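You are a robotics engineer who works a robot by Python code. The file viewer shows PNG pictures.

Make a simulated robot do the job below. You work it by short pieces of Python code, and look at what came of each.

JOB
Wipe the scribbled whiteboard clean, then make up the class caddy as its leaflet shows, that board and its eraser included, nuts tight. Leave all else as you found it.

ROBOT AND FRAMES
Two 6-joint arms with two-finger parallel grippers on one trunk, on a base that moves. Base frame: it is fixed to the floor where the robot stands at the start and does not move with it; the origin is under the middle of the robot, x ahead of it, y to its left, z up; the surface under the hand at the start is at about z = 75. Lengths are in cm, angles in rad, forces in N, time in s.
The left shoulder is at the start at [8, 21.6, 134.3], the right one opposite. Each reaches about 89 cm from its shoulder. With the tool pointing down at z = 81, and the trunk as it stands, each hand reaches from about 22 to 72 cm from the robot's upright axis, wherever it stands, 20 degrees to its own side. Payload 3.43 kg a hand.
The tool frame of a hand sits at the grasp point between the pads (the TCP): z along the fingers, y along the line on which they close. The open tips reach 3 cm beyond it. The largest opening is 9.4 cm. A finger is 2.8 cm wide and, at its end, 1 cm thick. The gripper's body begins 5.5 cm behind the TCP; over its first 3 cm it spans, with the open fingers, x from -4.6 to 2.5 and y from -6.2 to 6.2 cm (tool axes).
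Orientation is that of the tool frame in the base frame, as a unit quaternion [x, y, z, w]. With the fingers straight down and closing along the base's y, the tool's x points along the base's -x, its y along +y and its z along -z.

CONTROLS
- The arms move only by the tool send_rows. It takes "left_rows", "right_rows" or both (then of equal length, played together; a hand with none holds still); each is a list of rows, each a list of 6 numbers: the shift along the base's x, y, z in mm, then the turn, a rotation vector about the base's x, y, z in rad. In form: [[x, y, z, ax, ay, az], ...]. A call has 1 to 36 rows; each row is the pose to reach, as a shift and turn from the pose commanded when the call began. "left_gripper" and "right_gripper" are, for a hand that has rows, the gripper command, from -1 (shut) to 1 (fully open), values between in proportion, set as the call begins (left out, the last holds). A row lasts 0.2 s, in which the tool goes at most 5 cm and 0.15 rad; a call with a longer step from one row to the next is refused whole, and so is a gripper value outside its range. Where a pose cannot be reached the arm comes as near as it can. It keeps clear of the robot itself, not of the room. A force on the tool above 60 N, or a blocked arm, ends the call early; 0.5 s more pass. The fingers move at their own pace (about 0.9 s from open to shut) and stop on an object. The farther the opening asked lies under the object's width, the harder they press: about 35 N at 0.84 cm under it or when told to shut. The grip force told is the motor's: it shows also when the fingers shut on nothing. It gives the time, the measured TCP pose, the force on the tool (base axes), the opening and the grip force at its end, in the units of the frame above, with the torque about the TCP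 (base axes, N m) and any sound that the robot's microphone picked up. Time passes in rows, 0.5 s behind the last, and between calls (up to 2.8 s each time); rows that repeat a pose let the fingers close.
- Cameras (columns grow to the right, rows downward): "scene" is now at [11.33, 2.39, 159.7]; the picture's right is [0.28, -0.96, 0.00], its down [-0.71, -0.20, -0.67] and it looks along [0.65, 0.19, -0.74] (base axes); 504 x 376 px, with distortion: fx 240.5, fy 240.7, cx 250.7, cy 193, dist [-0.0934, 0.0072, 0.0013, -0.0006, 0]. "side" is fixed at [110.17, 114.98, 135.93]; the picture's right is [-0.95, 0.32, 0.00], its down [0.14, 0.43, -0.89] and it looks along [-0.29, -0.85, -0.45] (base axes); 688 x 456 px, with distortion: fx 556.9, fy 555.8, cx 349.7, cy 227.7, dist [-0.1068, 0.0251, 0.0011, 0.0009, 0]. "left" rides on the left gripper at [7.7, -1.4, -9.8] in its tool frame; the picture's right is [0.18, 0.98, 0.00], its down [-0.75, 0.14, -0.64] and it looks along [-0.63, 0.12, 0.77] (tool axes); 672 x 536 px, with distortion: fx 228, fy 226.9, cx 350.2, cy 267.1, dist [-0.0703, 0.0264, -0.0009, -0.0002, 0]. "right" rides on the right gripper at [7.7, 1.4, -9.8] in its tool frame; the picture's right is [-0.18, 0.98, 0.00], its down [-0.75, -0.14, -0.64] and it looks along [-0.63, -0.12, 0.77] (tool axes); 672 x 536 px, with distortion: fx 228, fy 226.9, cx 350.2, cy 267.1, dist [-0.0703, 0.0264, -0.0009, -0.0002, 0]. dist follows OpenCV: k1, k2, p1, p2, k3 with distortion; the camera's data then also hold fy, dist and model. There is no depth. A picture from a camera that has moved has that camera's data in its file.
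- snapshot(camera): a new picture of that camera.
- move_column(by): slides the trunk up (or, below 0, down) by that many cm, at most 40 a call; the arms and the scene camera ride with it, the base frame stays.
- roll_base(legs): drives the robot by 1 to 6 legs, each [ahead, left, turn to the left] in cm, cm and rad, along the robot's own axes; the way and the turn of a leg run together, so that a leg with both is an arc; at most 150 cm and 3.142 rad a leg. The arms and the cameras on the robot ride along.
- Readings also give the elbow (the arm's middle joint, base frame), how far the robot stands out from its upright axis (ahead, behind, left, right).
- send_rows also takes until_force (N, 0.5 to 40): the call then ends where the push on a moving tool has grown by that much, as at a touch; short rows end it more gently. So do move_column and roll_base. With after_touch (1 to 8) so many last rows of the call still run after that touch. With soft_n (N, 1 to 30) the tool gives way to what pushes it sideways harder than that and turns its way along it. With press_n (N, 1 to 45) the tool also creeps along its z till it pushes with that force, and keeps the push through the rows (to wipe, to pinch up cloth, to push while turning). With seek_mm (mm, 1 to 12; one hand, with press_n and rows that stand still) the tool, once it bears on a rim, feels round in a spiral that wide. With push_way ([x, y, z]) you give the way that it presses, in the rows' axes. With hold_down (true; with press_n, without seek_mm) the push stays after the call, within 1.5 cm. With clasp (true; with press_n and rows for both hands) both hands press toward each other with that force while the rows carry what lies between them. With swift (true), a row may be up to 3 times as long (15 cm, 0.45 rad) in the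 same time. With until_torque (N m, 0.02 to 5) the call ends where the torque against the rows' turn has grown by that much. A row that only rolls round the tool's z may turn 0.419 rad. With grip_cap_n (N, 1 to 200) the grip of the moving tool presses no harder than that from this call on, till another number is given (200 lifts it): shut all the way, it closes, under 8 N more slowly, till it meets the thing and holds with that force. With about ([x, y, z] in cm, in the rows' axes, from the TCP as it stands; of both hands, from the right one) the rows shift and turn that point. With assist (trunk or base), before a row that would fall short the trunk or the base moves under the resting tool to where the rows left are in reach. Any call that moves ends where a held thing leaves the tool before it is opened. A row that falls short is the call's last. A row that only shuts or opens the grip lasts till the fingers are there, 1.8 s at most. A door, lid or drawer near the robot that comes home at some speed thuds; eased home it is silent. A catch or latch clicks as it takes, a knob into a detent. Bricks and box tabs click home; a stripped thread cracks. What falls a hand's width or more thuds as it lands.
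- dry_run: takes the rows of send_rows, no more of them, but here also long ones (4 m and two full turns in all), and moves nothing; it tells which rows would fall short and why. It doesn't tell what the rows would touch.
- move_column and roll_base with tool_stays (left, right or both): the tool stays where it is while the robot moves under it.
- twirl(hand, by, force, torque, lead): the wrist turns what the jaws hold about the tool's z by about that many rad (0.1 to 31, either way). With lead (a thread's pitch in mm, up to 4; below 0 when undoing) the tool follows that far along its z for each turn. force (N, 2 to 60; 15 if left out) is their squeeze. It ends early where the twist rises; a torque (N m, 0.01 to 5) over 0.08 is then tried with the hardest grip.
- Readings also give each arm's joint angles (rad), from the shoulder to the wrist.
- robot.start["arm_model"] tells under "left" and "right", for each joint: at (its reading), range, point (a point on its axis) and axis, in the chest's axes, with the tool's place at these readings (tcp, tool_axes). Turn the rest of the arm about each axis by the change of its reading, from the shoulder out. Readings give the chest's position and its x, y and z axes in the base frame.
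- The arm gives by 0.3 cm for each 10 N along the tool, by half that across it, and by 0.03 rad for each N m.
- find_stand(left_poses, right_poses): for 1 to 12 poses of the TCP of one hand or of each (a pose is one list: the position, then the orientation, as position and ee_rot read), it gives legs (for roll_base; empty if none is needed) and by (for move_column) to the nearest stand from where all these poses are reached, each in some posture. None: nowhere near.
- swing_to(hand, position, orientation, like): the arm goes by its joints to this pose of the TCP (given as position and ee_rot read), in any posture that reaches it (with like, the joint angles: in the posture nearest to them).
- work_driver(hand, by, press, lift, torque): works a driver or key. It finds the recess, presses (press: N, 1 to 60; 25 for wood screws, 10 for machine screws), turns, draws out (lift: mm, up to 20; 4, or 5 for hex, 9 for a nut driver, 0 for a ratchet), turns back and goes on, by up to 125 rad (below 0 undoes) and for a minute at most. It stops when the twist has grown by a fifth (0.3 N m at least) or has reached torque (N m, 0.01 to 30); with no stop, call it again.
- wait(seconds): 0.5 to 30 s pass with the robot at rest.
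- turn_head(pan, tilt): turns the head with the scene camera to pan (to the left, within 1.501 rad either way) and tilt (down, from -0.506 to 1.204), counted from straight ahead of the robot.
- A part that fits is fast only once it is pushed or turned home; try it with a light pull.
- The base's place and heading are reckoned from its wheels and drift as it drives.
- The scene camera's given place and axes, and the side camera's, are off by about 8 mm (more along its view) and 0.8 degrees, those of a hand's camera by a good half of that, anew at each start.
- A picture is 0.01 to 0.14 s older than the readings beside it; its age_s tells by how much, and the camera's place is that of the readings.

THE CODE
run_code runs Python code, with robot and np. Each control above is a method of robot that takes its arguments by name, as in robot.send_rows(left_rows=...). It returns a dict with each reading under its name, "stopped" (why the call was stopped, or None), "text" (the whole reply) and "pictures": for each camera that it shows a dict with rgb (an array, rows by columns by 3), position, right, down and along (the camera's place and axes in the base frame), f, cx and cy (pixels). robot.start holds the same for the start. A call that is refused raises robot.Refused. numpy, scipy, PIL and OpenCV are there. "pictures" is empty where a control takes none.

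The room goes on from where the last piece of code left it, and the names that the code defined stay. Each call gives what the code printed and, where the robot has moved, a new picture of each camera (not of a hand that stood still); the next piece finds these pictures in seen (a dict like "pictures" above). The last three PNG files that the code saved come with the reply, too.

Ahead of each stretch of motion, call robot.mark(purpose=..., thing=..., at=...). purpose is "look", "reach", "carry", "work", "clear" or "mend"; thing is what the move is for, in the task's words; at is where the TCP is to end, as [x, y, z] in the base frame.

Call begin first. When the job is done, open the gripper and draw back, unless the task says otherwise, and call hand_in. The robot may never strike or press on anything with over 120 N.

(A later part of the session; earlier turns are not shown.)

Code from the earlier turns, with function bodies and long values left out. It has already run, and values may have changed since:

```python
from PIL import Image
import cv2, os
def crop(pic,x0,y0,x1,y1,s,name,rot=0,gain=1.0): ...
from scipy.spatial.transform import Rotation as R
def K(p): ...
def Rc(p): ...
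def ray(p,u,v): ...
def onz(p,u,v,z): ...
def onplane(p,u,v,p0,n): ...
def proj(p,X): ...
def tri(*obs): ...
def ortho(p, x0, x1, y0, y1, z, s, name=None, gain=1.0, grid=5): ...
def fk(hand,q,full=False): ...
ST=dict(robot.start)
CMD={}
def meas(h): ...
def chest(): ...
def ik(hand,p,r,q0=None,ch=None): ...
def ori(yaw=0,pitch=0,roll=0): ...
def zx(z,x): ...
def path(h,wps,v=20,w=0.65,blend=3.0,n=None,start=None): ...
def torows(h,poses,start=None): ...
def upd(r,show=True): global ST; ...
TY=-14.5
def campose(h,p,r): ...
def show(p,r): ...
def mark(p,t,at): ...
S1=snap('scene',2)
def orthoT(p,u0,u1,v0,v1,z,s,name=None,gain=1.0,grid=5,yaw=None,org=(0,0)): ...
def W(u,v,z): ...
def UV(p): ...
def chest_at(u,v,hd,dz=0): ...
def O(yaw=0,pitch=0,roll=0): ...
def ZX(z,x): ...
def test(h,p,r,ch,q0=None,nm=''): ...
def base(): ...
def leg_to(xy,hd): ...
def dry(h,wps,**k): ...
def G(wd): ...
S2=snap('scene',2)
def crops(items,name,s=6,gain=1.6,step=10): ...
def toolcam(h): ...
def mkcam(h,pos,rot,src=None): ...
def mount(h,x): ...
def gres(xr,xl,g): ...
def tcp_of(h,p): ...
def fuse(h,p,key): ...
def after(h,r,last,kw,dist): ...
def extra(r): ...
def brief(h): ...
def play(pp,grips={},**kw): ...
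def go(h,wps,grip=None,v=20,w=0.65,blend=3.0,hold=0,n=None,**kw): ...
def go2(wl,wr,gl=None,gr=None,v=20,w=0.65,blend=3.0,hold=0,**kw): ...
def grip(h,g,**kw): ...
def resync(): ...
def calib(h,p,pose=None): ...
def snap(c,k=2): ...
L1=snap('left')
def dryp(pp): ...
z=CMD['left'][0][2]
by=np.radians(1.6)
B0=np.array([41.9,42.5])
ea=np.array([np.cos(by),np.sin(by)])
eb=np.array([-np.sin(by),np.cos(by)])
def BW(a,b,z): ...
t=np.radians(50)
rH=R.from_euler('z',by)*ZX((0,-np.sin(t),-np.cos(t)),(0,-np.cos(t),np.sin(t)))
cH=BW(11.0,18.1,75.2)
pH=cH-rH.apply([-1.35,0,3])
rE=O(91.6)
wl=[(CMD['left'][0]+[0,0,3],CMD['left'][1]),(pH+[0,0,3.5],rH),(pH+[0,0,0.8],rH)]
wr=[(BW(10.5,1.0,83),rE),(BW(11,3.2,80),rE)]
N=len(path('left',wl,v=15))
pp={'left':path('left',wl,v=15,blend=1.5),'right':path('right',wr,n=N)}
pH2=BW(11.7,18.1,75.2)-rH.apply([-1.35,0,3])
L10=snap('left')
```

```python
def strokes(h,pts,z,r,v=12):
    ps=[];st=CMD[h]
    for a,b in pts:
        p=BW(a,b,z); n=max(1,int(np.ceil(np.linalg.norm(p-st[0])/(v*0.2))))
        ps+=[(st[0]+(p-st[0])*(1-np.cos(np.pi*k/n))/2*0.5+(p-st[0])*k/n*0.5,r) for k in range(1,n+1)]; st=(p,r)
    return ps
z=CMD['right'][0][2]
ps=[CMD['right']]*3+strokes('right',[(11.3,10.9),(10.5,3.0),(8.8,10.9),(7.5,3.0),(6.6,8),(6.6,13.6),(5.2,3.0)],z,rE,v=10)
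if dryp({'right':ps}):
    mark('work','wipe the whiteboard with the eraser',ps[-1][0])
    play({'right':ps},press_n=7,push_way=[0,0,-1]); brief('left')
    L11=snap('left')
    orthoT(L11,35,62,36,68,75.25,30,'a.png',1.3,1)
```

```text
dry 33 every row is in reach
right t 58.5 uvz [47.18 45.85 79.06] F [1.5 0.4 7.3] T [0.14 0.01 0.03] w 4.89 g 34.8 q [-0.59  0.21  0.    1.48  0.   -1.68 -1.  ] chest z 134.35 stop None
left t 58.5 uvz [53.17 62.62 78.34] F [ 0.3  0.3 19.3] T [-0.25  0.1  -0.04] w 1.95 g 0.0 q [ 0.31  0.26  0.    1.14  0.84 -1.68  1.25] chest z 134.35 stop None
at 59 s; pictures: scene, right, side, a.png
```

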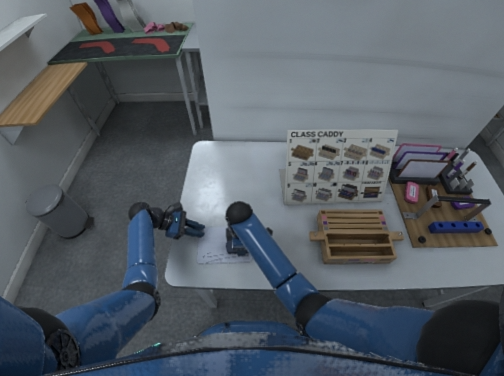

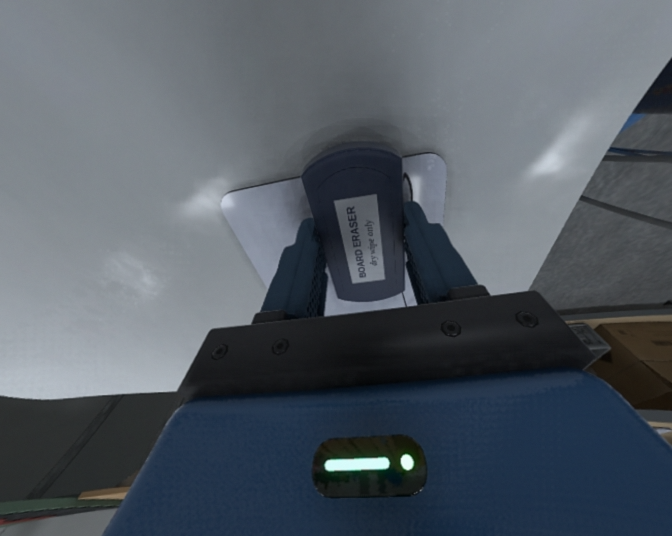

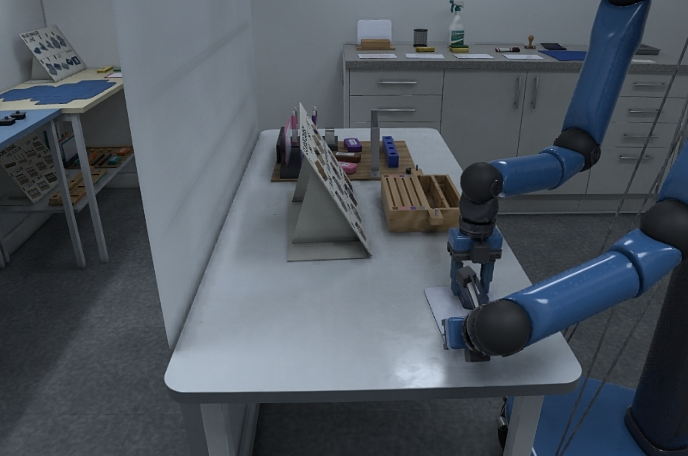

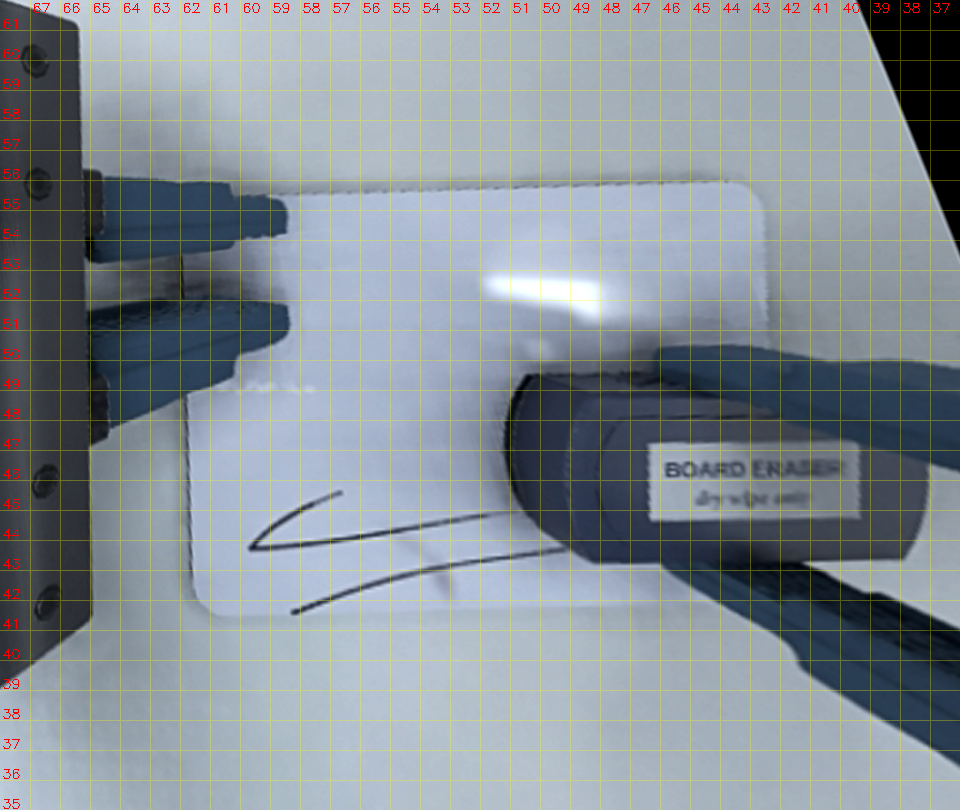

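```python
z=CMD['right'][0][2]
ps=strokes('right',[(4.0,13.9),(2.6,3.0),(1.3,13.9),(1.2,3.0)],z,rE,v=10)
if dryp({'right':ps}):
    mark('work','wipe the whiteboard with the eraser',ps[-1][0])
    play({'right':ps},press_n=7,push_way=[0,0,-1]); brief('left')
    mark('clear','whiteboard',BW(1.2,-6.5,83))
    go('right',[(BW(1.2,2.0,81.5),rE),(BW(1.2,-6.5,83),rE)],v=12,blend=1.5)
    L11=snap('left',4); R6=snap('right',4)
    orthoT(L11,39,58,40,64,75.25,45,'a.png',1.3,0)
    orthoT(R6,39,58,40,64,75.25,45,'b.png',1.3,0)
```

```text
dry 24 every row is in reach
right t 63.8 uvz [42.91 45.56 79.13] F [-1.1  2.1  8.9] T [ 0.11 -0.02 -0.01] w 4.89 g 34.7 q [-0.65  0.1   0.    1.61  0.   -1.71 -0.95] chest z 134.35 stop None
left t 63.8 uvz [53.17 62.62 78.34] F [-0.2 -0.1 18.9] T [-0.27  0.08  0.01] w 1.95 g 0.1 q [ 0.31  0.26  0.    1.14  0.84 -1.68  1.25] chest z 134.35 stop None
right t 66.1 uvz [43.23 35.91 82.66] F [-0.1  0.2 -0.8] T [0.02 0.03 0.01] w 4.89 g 34.6 q [-0.42 -0.    0.    1.85  0.   -1.86 -1.18] chest z 134.26 stop None
at 66 s; pictures: scene, right, side, a.png, b.png
```

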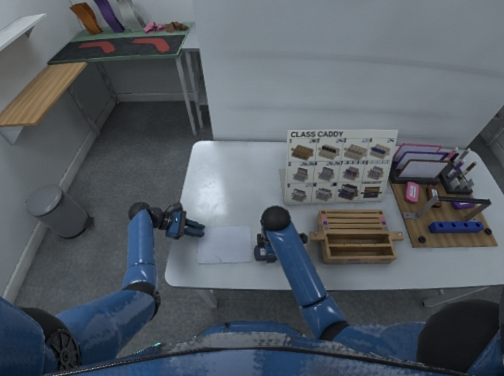

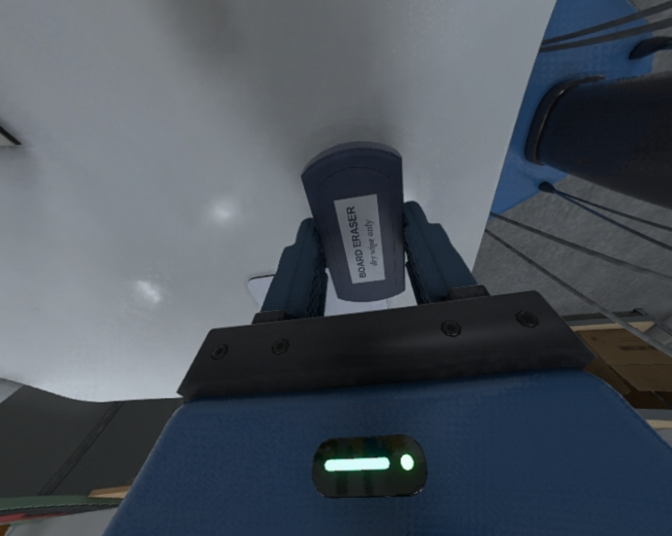

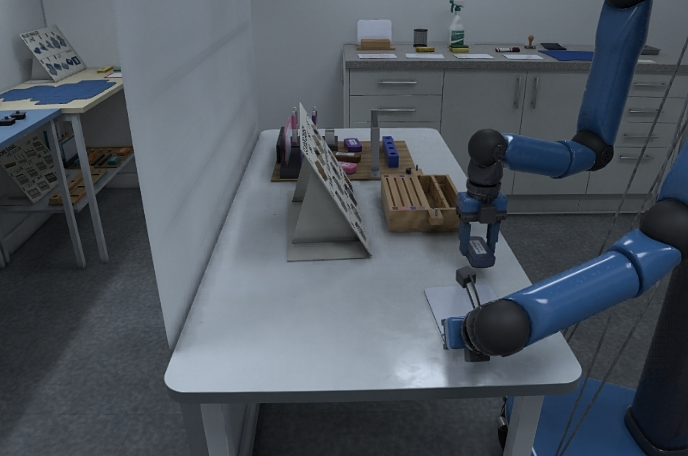

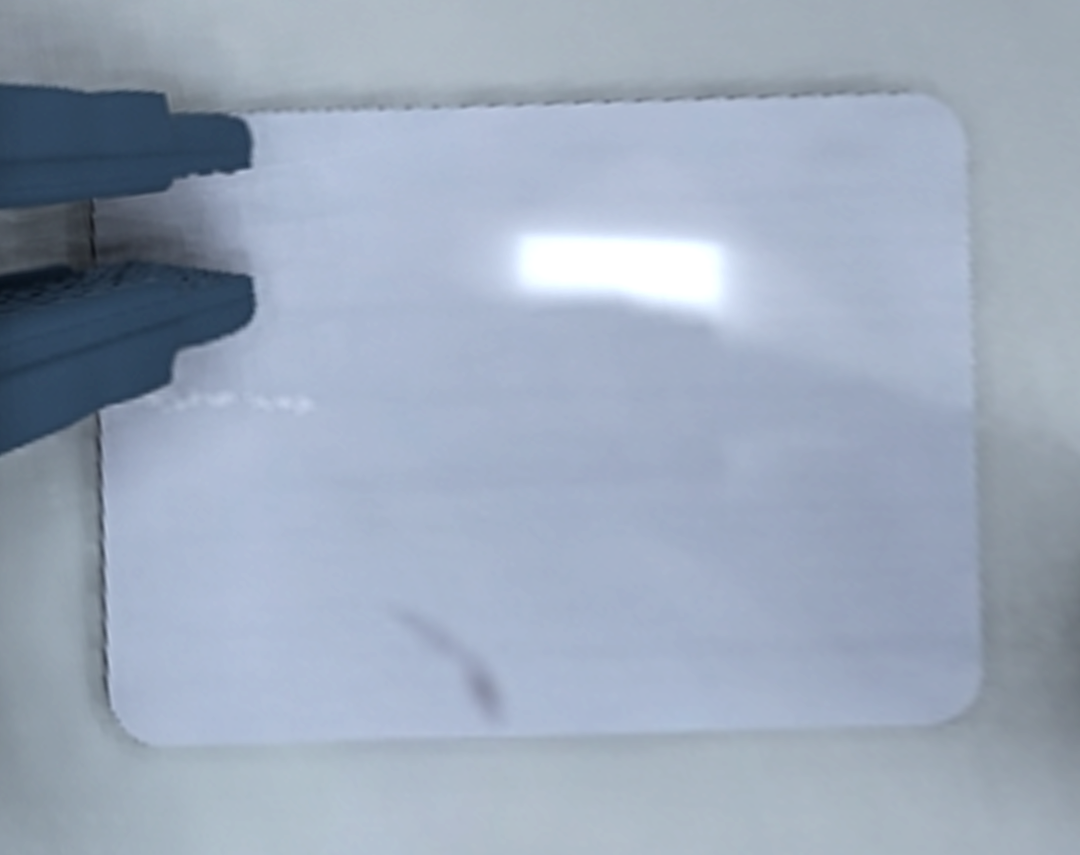

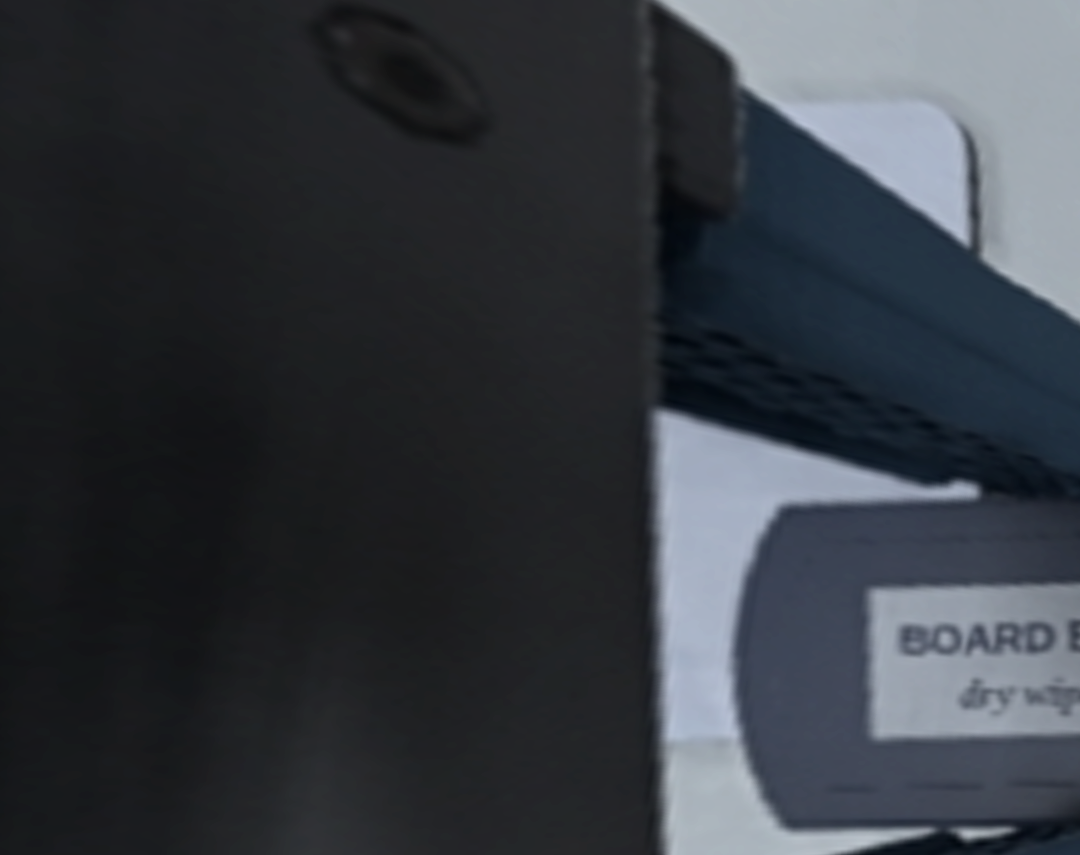

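```python
def flat(p,s=40):
    a=orthoT(p,39,58,40,64,75.25,s,None,1.0,0).astype(np.float32).mean(2)
    bg=cv2.medianBlur(a.astype(np.uint8),61).astype(np.float32); return a/np.maximum(bg,1)
A,B=flat(L10),flat(L11)
Image.fromarray(np.clip((np.hstack([A,B])-0.85)/0.25*255,0,255).astype(np.uint8)).save('a.png')
r,c=int((58-42.65)*40),int((64-53.25)*40)
print(A[r-3:r+14,c-6:c+10].mean(),B[r-3:r+14,c-6:c+10].mean()); r,c=int((58-44.0)*40),int((64-54.7)*40)
print(A[r-3:r+6,c-6:c+6].mean(),B[r-3:r+6,c-6:c+6].mean())
```

```text
0.86847687 0.85122335
0.97005373 0.9577951
at 66 s; pictures: a.png
```

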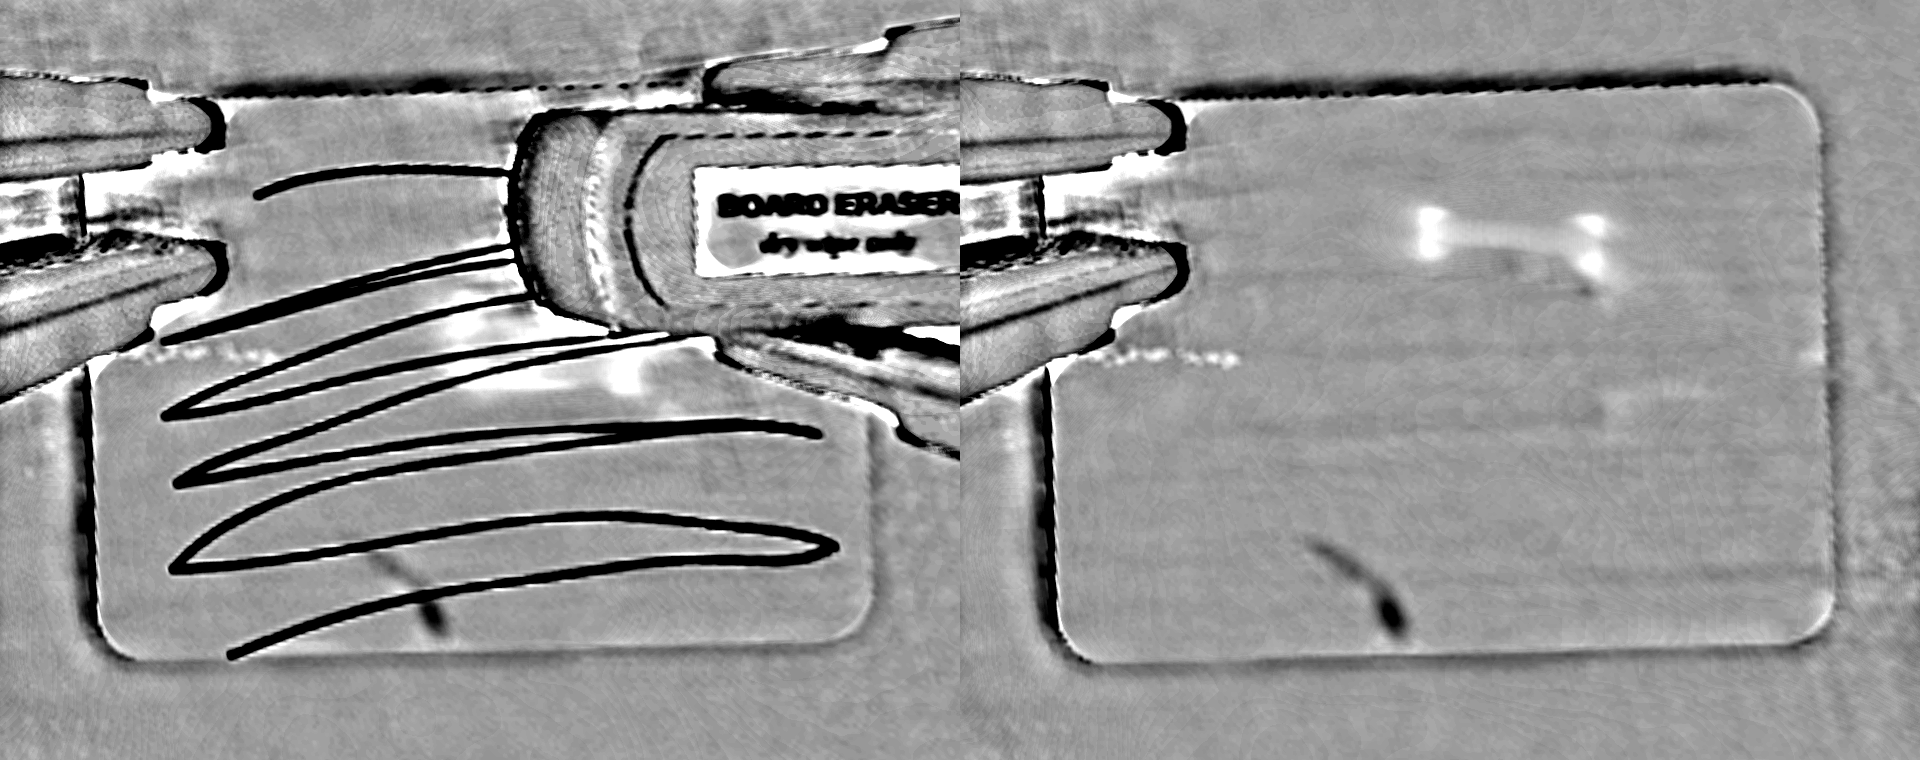

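```python
orthoT(L11,30,58,30,74,75.0,28,'a.png',1.3,1)
```

```text
at 66 s; pictures: a.png
```

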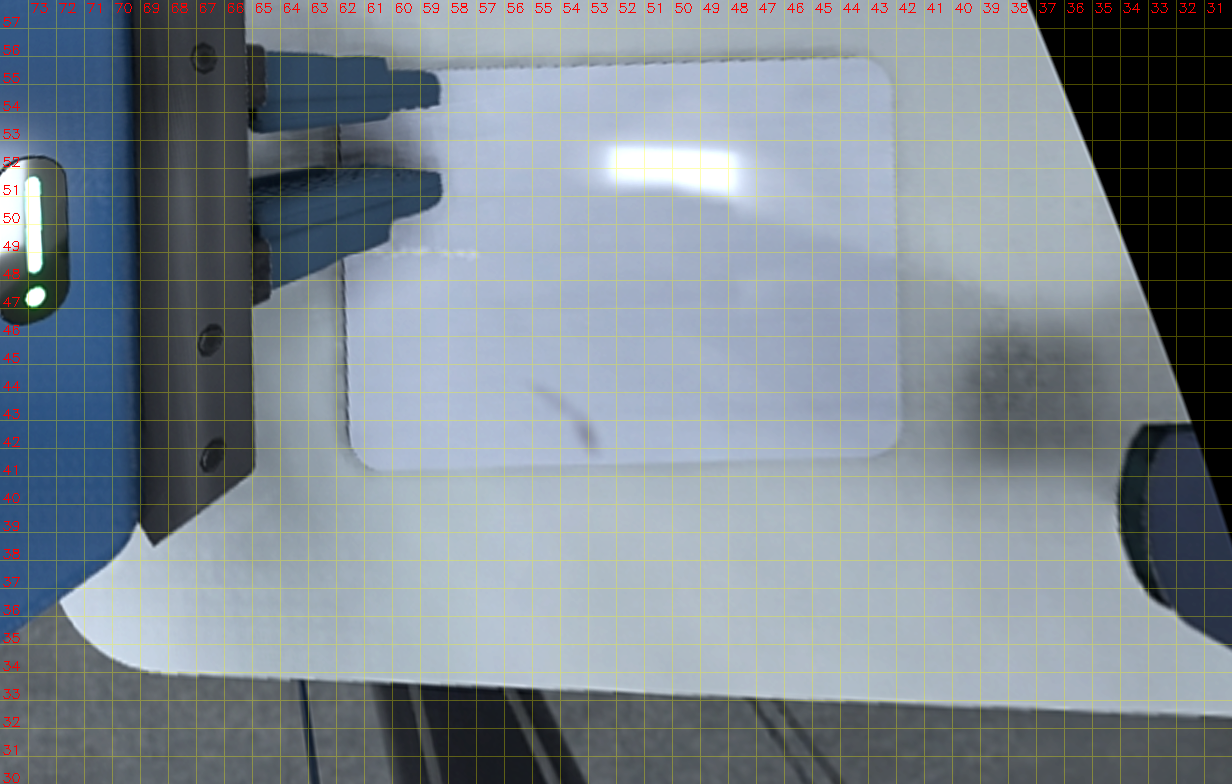

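```python
CMD['left']=meas('left')
wl=[(CMD['left'][0]+W(-12.55,0,0),CMD['left'][1])]
if dry('left',wl):
    mark('work','whiteboard (slide it to the table edge)',wl[0][0])
    play({'left':[CMD['left']]*3+path('left',wl,v=7)},press_n=9,push_way=[0,0,-1])
    L12=snap('left')
    orthoT(L12,24,50,30,70,75.25,28,'a.png',1.3,1)
```

```text
dry left 6 every row is in reach
left t 69.3 uvz [40.53 62.44 78.32] F [ 0.1 -0.4  7.4] T [-0.07 -0.08 -0.04] w 1.93 g 0.0 q [ 0.44 -0.1   0.    1.58  0.82 -1.82  1.23] chest z 134.32 stop None
at 69 s; pictures: scene, left, side, a.png
```

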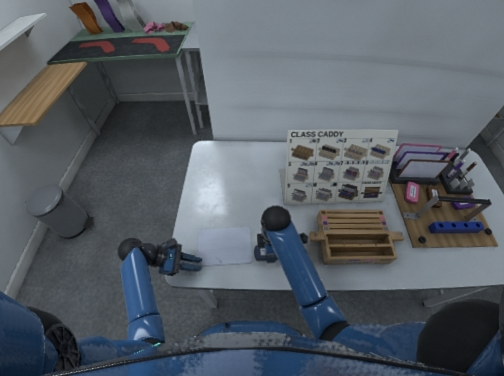

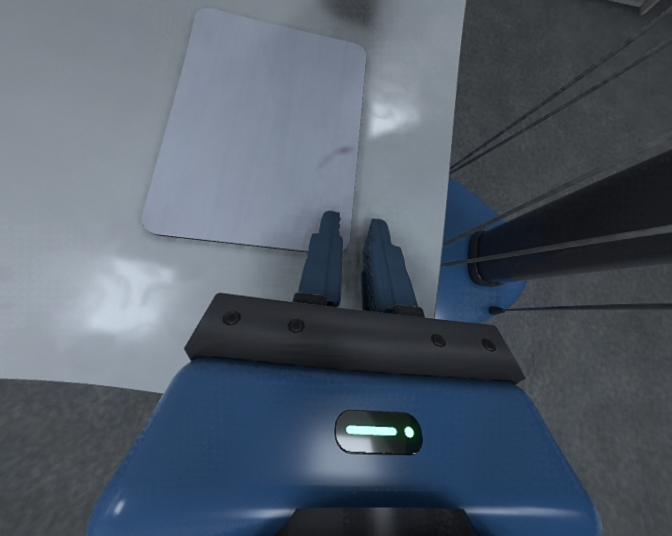

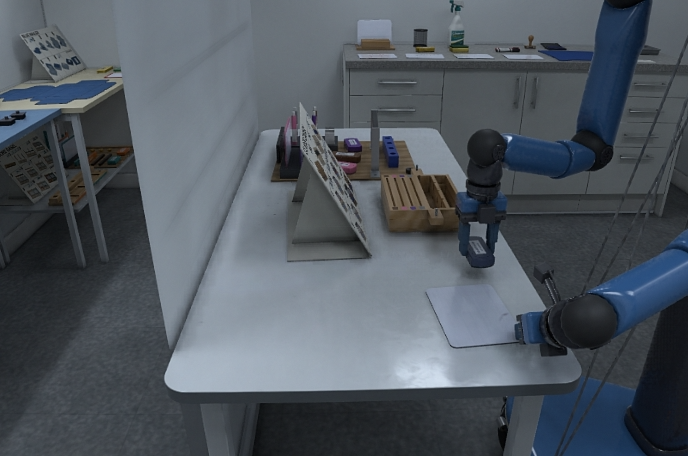

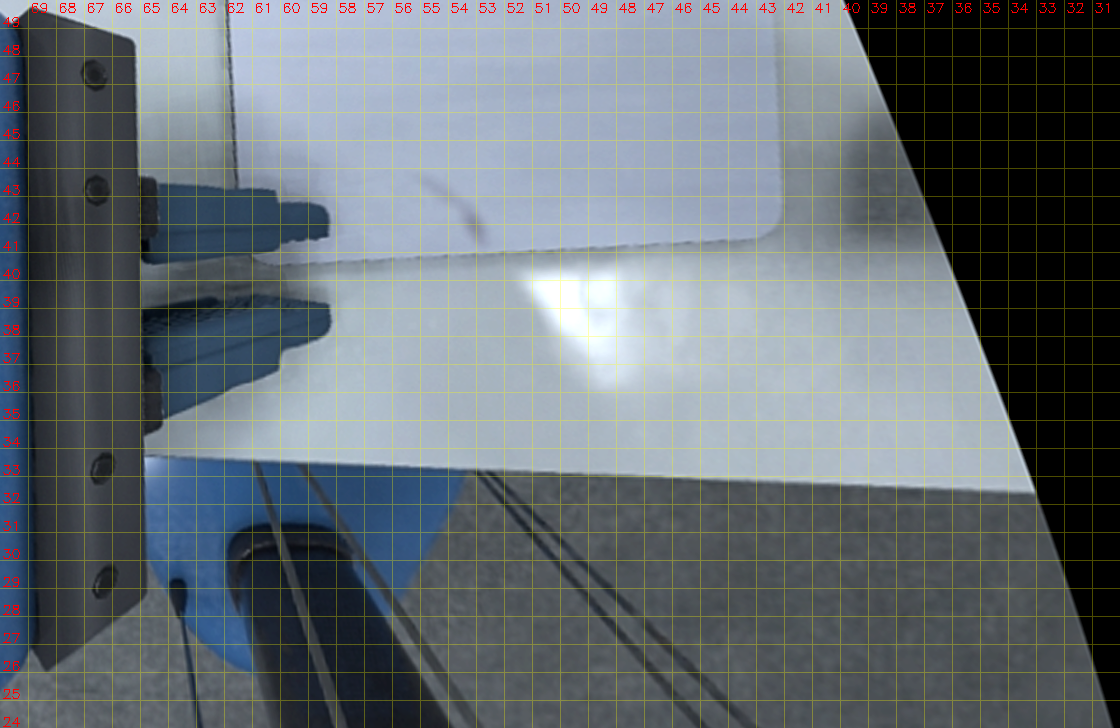

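```python
rD=O(3.3,25)
wl=[(CMD['left'][0]+[0,0,2.5],CMD['left'][1]),(W(52,52.5,82),rD),(W(52,52.3,79.3),rD)]
rS=O(20); wr=[(W(49,31,82),rS),(W(49,31,79.7),rS)]
N=len(path('left',wl,v=15)); pp={'left':path('left',wl,v=15,blend=1.5),'right':path('right',wr,n=N)}
if dryp(pp):
    mark('mend','whiteboard (slide it to the table edge)',W(52,52.3,78.5))
    play(pp,{'left':G(6.6)})
    go('left',[(W(52,52.3,77.9),rD)],v=1.5,until_force=3)
    z=CMD['left'][0][2]
    wl=[(W(39.7,52.3,z),O(0,25))]
    mark('work','whiteboard (slide it to the table edge)',wl[0][0])
    play({'left':[CMD['left']]*2+path('left',wl,v=8)},press_n=6,push_way=[0,0,-1])
    L12=snap('left')
    orthoT(L12,24,50,30,70,75.25,28,'a.png',1.3,1)
```

```text
dry 19 every row is in reach
left t 74.3 uvz [52.07 52.28 78.94] F [-0.5 -0.3  0.7] T [ 0.02 -0.03 -0.03] w 6.56 g 0.0 q [-0.39 -0.04  0.    1.71 -0.19 -1.28  0.47] chest z 134.32 stop None
right t 74.3 uvz [49.24 30.95 79.53] F [-0.5  0.3  0.7] T [0.02 0.01 0.02] w 4.89 g 34.4 q [-0.24  0.08  0.    1.65  0.   -1.74 -0.11] chest z 134.32 stop None
left t 75.7 uvz [51.99 52.24 78.78] F [ 0.7 -0.   0.6] T [ 0.02 -0.03 -0.04] w 6.56 g 0.1 q [-0.39 -0.04  0.    1.7  -0.19 -1.27  0.47] chest z 134.32 stop stopped in row 4 (left hand): the force on the tool changed by as much as was asked; the commanded pose now lies on the row's line, as far along as the tool got
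  | stopped in row 4 (left hand): the force on the tool changed by as much as was asked; the commanded pose now lies on the row's line, as far along as the tool got
left t 78.4 uvz [39.75 52.3  78.61] F [0.9 0.2 3.4] T [ 0.14 -0.06 -0.06] w 6.56 g 0.4 q [-0.57 -0.34  0.    1.97 -0.24 -1.27  0.6 ] chest z 134.32 stop None
at 78 s; pictures: scene, right, left, side, a.png
```

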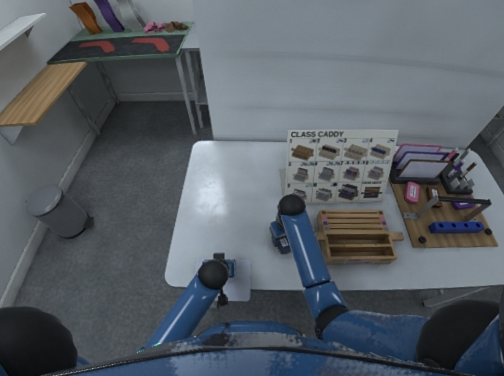

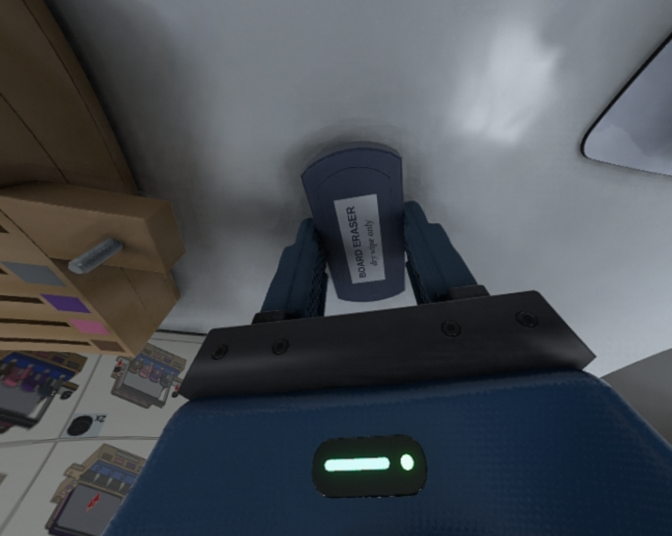

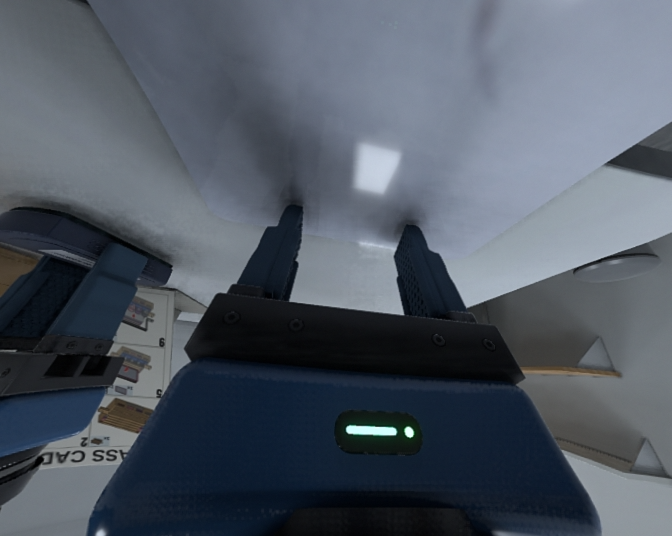

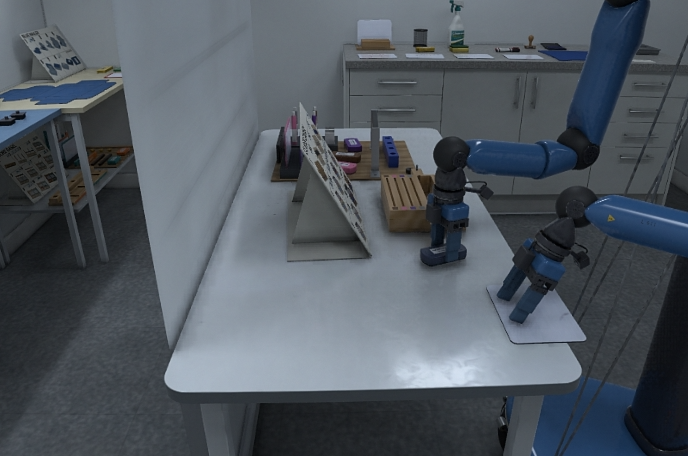

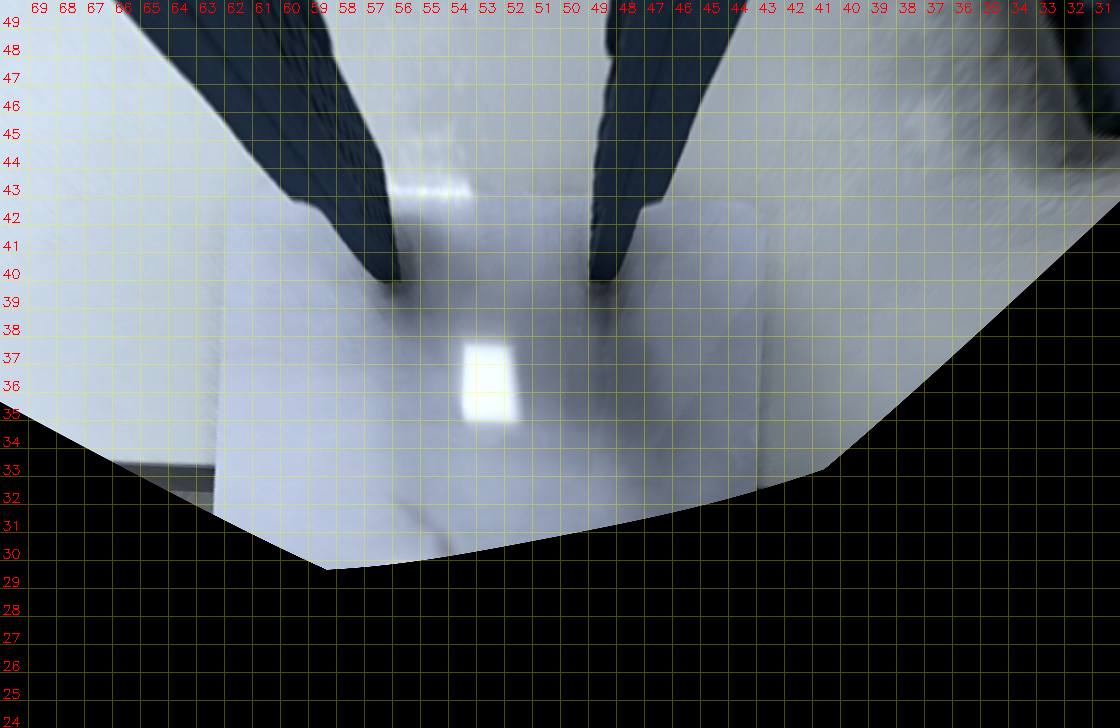

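```python
mark('carry','eraser (set down till its step)',W(49,31,78.8))
go('right',[(CMD['right'][0]+[0,0,-1.5],rS)],v=1.5,until_force=2.5)
mark('clear','eraser',W(47,31,90))
grip('right',G(6.3))
R7=snap('right'); S4=snap('scene',4)
crops([(S4,385,135,504,255),(S1,215,105,345,235)],'a.png',7,1.3,10)
```

```text
right t 80.0 uvz [49.21 30.97 78.88] F [-0.6 -0.6  0.3] T [ 0.   -0.04  0.05] w 4.89 g 34.5 q [-0.24  0.08  0.    1.63  0.   -1.72 -0.11] chest z 134.31 stop stopped in row 5 (right hand): the force on the tool changed by as much as was asked; the commanded pose now lies on the row's line, as far along as the tool got
  | stopped in row 5 (right hand): the force on the tool changed by as much as was asked; the commanded pose now lies on the row's line, as far along as the tool got
right t 80.7 uvz [49.22 30.97 78.86] F [ 1.1  0.2 -0.3] T [ 0.03 -0.    0.02] w 6.29 g 0.1 q [-0.24  0.08  0.    1.63  0.   -1.72 -0.11] chest z 134.32 stop None
at 81 s; pictures: scene, right, side, a.png
```

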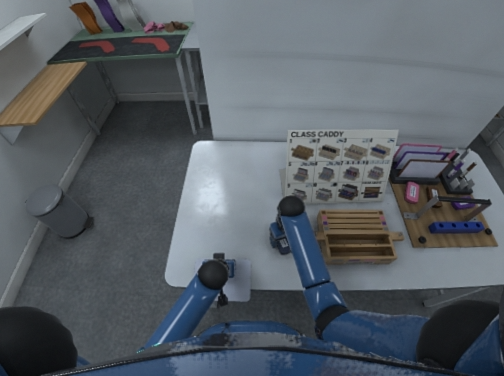

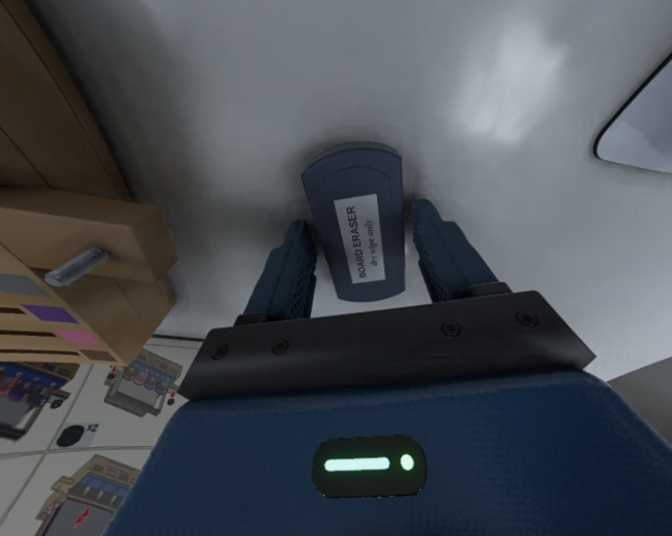

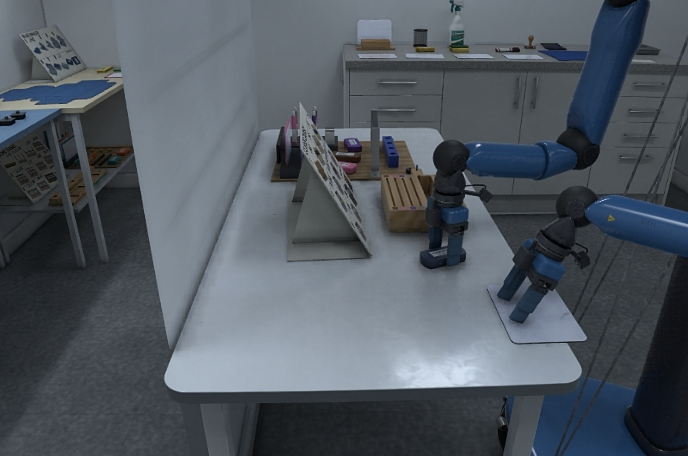

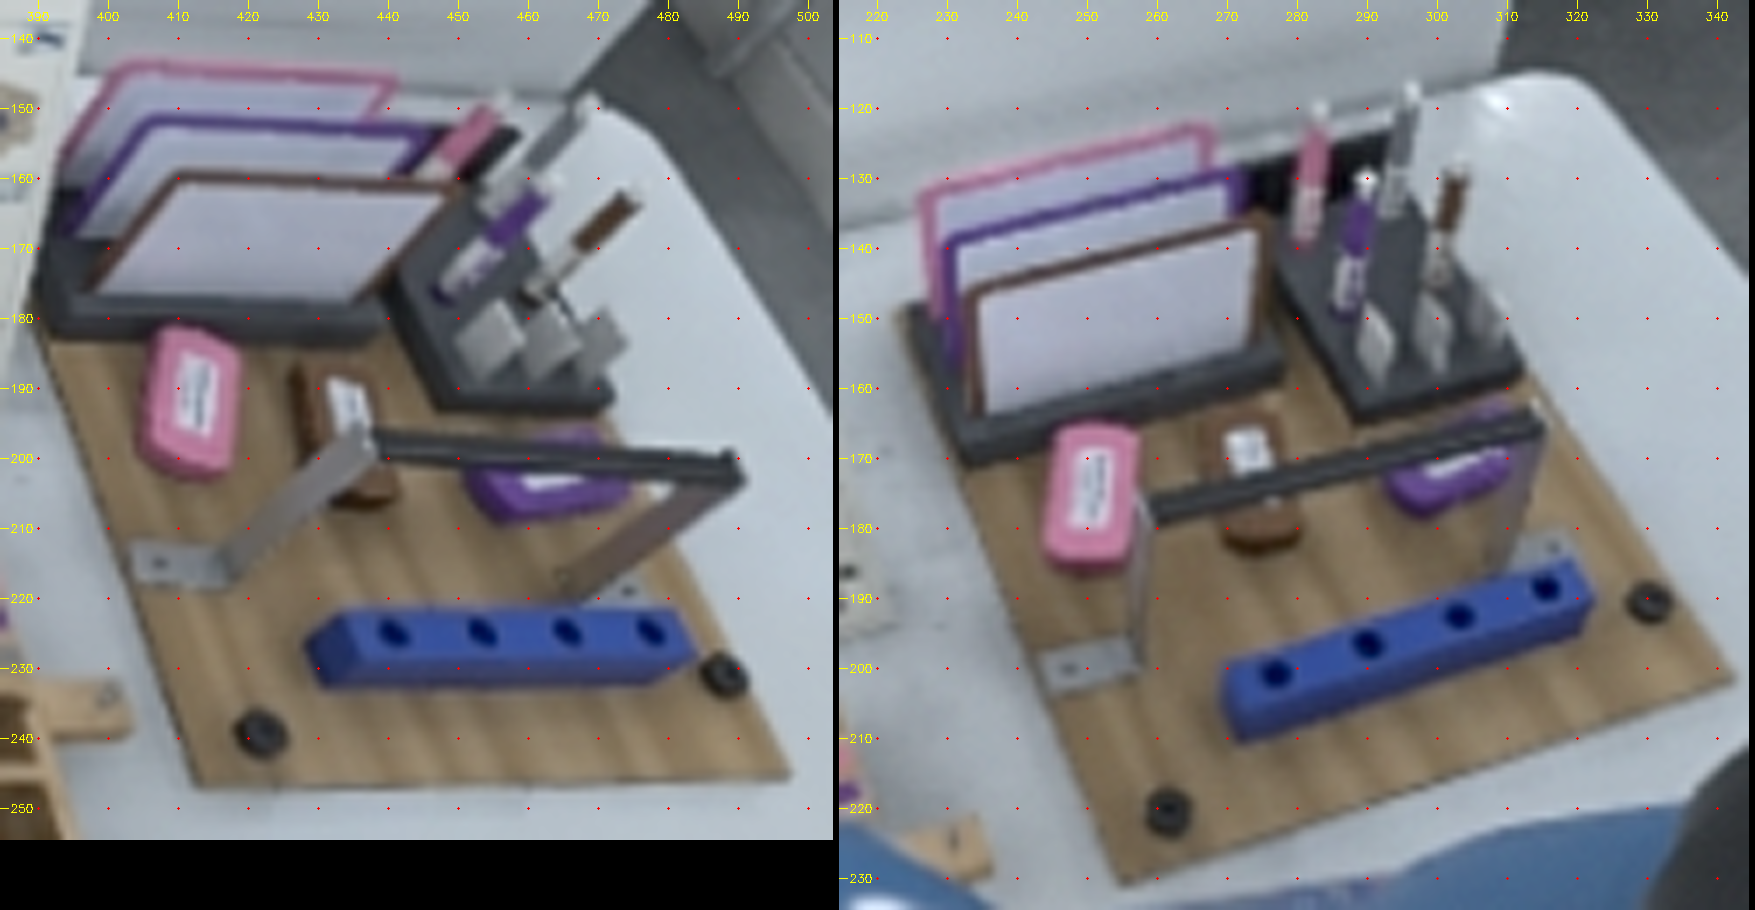

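```python
M={'div topR':((458.5,152.5),(294,123)),'pinkmk top':((456.5,148.5),(283.3,119.5)),'greymk top':((468.7,149),(296.5,117.5)),'purpmk top':((463.5,160.5),(290,130)),'brownmk top':((475,162),(303,128.5)),
'pink TL':((402,143.5),(226,131.5)),'pink TR':((441,145.5),(267.5,122)),'purp TL':((405.5,151.5),(229.5,138.5)),'purp TR':((446,153),(273,128.5)),'brown TL':((409.5,159.5),(232.5,146)),'brown TR':((450.5,161),(276,135)),
'handle L':((436,196),(258,176)),'handle R':((490,200),(314.5,163.5)),'hole L':((407.5,215),(247.3,200)),'hole R':((474.3,219),(316.7,182.7)),
'rack1':((440.8,225),(277,200.7)),'rack4':((477.5,225),(315.6,188.7)),'nutL':((422,239),(261.5,220)),'nutR':((488.2,230.8),(330.3,190.2)),
'tray FL':((412.3,247),(254.5,231)),'tray FR':((497.5,245.5),(343,201.5)),'blk FL':((447,193),(288.5,165)),'blk FR':((472,193),(312.5,158)),'pinkE':((412.5,191),(250.3,174)),'div1':((454.5,183),(291.3,153)),'div3':((470.5,183),(307,149))}
for k,(a,b) in M.items():
    X,e=tri((S4,*a),(S1,*b)); print(k,UV(X).round(1),e.round(2))
print('eraser by scene',UV(onz(S2,289,235,77.3)))
print('leaflet BL',UV(onz(S4,281,204,75)),UV(onz(L1,260,227,75)))
```

```text
div topR [ 92.2 -56.4  84. ] [0.04 0.04]
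pinkmk top [ 87.7 -47.6  91.2] [0.31 0.31]
greymk top [ 87.8 -54.4  90.8] [0.05 0.05]
purpmk top [ 80.8 -47.5  90.7] [0.19 0.19]
brownmk top [ 80.7 -54.   89.9] [0.06 0.06]
pink TL [ 88.8 -21.1  91.6] [0.09 0.09]
pink TR [ 89.1 -40.5  91. ] [0.09 0.09]
purp TL [ 84.6 -21.3  91.1] [0.12 0.12]
purp TR [ 85.2 -41.4  90.2] [0.02 0.02]
brown TL [ 79.8 -21.   91.3] [0.06 0.06]
brown TR [ 80.  -40.4  90.8] [0.08 0.08]
handle L [ 62.2 -24.9  90.5] [0.02 0.02]
handle R [ 60.  -47.4  91. ] [0.1 0.1]
hole L [ 61.9 -20.5  77.5] [0. 0.]
hole R [ 60.  -52.1  76.7] [0.03 0.03]
rack1 [ 55.4 -30.5  80.7] [0. 0.]
rack4 [ 55.2 -47.9  80.4] [0.04 0.04]
nutL [ 51.  -22.2  77.9] [0.02 0.02]
nutR [ 53.9 -55.   77.5] [0.05 0.05]
tray FL [ 48.7 -18.4  75.8] [0.05 0.05]
tray FR [ 48.  -58.4  75.3] [0.01 0.01]
blk FL [ 73.4 -45.   77. ] [0.07 0.07]
blk FR [ 72.4 -56.7  78.4] [0.01 0.01]
pinkE [ 72.6 -25.9  79.5] [0.09 0.09]
div1 [ 75.9 -47.   81.4] [0.23 0.23]
div3 [ 75.3 -54.6  82.1] [0.08 0.08]
eraser by scene [53.766 29.081 77.3  ]
leaflet BL [68.995 30.74  75.   ] [65.006 27.894 75.   ]
at 81 s; pictures: none, as the robot has not moved
```

```python
crops([(L11,560,60,672,340),(R6,470,0,672,370)],'a.png',3.6,2.2,20) if False else crops([(L11,560,60,672,340),(R6,470,0,672,370)],'a.png',3,2.2,20)
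```

```text
at 81 s; pictures: a.png
```

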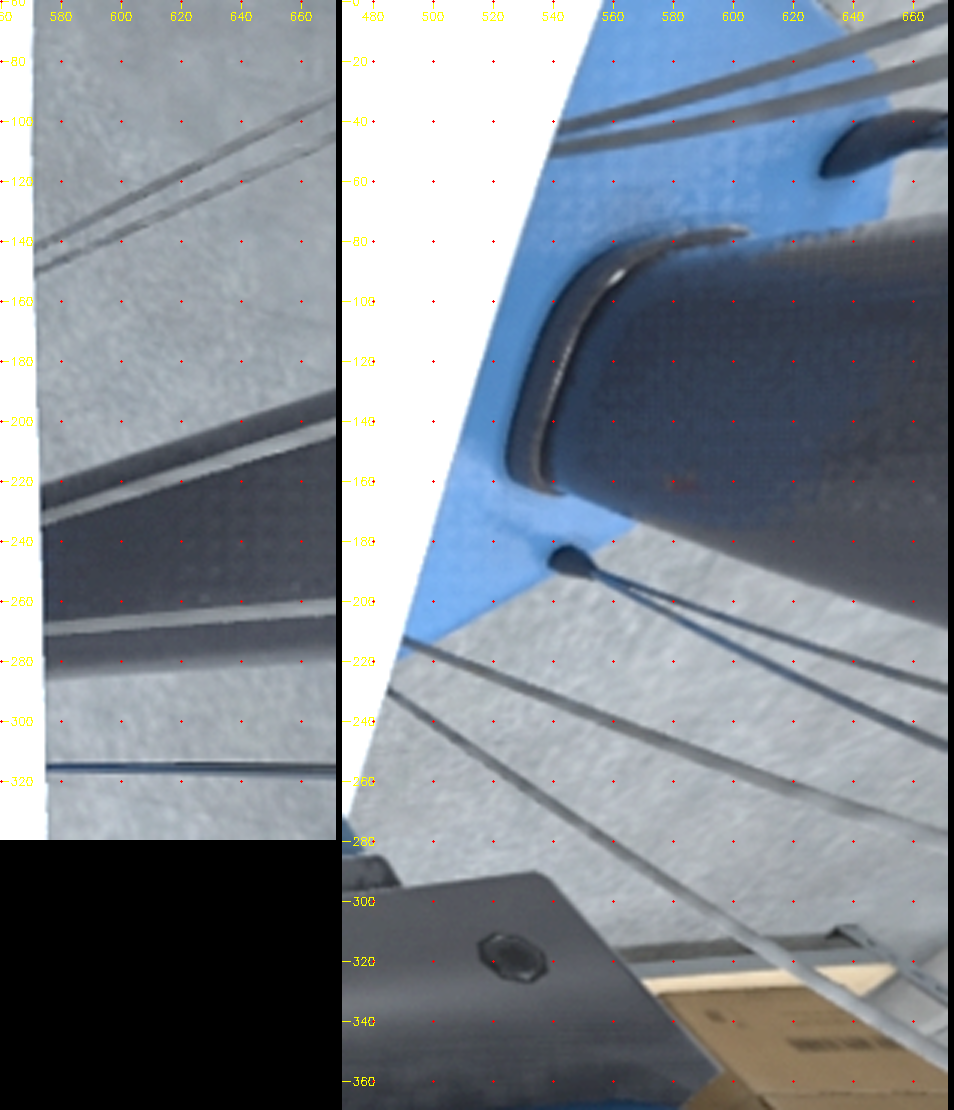

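```python
def line3(o1,o2,zs):
    N=[];D=[]
    for p,a,b in(o1,o2):
        o,d1=ray(p,*a);_,d2=ray(p,*b);nn=np.cross(d1,d2);N.append(nn);D.append(nn@o)
    return [np.linalg.solve(np.array(N+[[0,0,1]]),np.array(D+[z])) for z in zs]
b=base(); Q=R.from_euler('z',-b[2])
LW={'A1':((572,141.5),(671,92)),'A2':((572,150),(671,105)),'B1':((574,232),(671,202)),'B2':((574,269),(671,262))}
RW={'A1':((542,42),(671,4)),'A2':((539,50),(671,21)),'B1':((490,213),(671,278)),'B2':((485,230),(671,352))}
for i,j in(('A1','A1'),('A2','A2'),('A1','A2'),('A2','A1'),('B1','B1'),('B2','B2'),('B1','B2'),('B2','B1')):
    print(i,j,[Q.apply(x-np.r_[b[:2],0]).round(1).tolist() for x in line3((L11,*LW[i]),(R6,*RW[j]),(25,72,110))])
```

```text
A1 A1 [[17.1, -16.3, 25.0], [6.2, -14.8, 72.0], [-2.6, -13.7, 110.0]]
A2 A2 [[16.1, -16.1, 25.0], [5.1, -13.4, 72.0], [-3.8, -11.3, 110.0]]
A1 A2 [[17.3, -16.1, 25.0], [7.9, -13.6, 72.0], [0.3, -11.5, 110.0]]
A2 A1 [[15.8, -16.3, 25.0], [3.1, -14.8, 72.0], [-7.2, -13.6, 110.0]]
B1 B1 [[23.7, 11.2, 25.0], [12.6, 4.4, 72.0], [3.6, -1.0, 110.0]]
B2 B2 [[23.6, 10.4, 25.0], [11.4, 11.4, 72.0], [1.6, 12.2, 110.0]]
B1 B2 [[23.0, 10.9, 25.0], [17.4, 6.7, 72.0], [12.8, 3.4, 110.0]]
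B2 B1 [[24.7, 10.7, 25.0], [2.7, 9.4, 72.0], [-15.0, 8.4, 110.0]]
at 81 s; pictures: none, as the robot has not moved
```

```python
def jway(h,p,r,q0,start=None,k=8,like=None):
    "waypoints along a joint-space line from start pose to (p,r)"
    st=start or CMD[h]; ch=chest()
    qa,ea_=ik(h,st[0],st[1],q0); qb,eb_=ik(h,p,r,qa if like is None else like)
    if ea_>.05 or eb_>.05: print('IK err',ea_,eb_)
    out=[]
    for s in np.linspace(0,1,k+1)[1:-1]:
        t,A=fk(h,qa+(qb-qa)*s); out.append((ch[0]+ch[1]@t,R.from_matrix(ch[1]@A)))
    print('joints',qa.round(2),'->',qb.round(2))
    return out+[(np.array(p),r)]
def via_base(p,r,u,v,hd):
    "pose to take now so that, after driving to stand (u,v,hd), the hand is at (p,r)"
    b=base(); T=R.from_euler('z',b[2]-np.radians(TY+hd)); return np.r_[b[:2],0]+T.apply(np.array(p)-W(u,v,0)),T*r
rG=R.from_euler('z',-2,degrees=True)*ZX((1,0,0),(0,-1,0))
pl_,rl_=via_base(W(23,52.7,86),rG,-4,29.5,28); print(UV(pl_))
up1=(CMD['left'][0]+[0,0,4],CMD['left'][1])
wl=[up1]+jway('left',pl_,rl_,ST['left_joint angles'],up1,like=[0,-.7,0,1.5,0,.8,1.5])
print([UV(w[0]).round(1).tolist() for w in wl])
pr_,rr_=via_base(W(62,-30,98),O(0,28),14.5,-14.7,28); print(UV(pr_))
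wr=[(CMD['right'][0]+[0,0,9],CMD['right'][1]),(pr_,rr_)]
test('right',pr_,rr_,chest())
N=max(len(path('left',wl)),len(path('right',wr))); pp={'left':path('left',wl,n=N,blend=1),'right':path('right',wr,n=N)}
dryp(pp)
```

```text
[38.318 51.034 86.   ]
joints [-0.57 -0.34  0.    2.1  -0.23 -1.39  0.57] -> [-0.37 -0.61  0.    1.75 -0.37  0.45  1.9 ]
[[39.8, 52.3, 82.6], [41.6, 52.1, 81.9], [43.0, 51.9, 81.6], [43.7, 51.7, 81.6], [43.9, 51.5, 82.0], [43.5, 51.3, 82.7], [42.4, 51.1, 83.6], [40.7, 51.0, 84.7], [38.3, 51.0, 86.0]]
[38.173  7.416 98.   ]
 right err 0.00 [ 0.499 -0.27   0.     2.542  0.002 -1.784 -0.003] elbow [ 6.276 24.654 98.419] wrist [ 29.69   11.971 116.098]
dry 17 every row is in reach
at 81 s; pictures: scene, side
```

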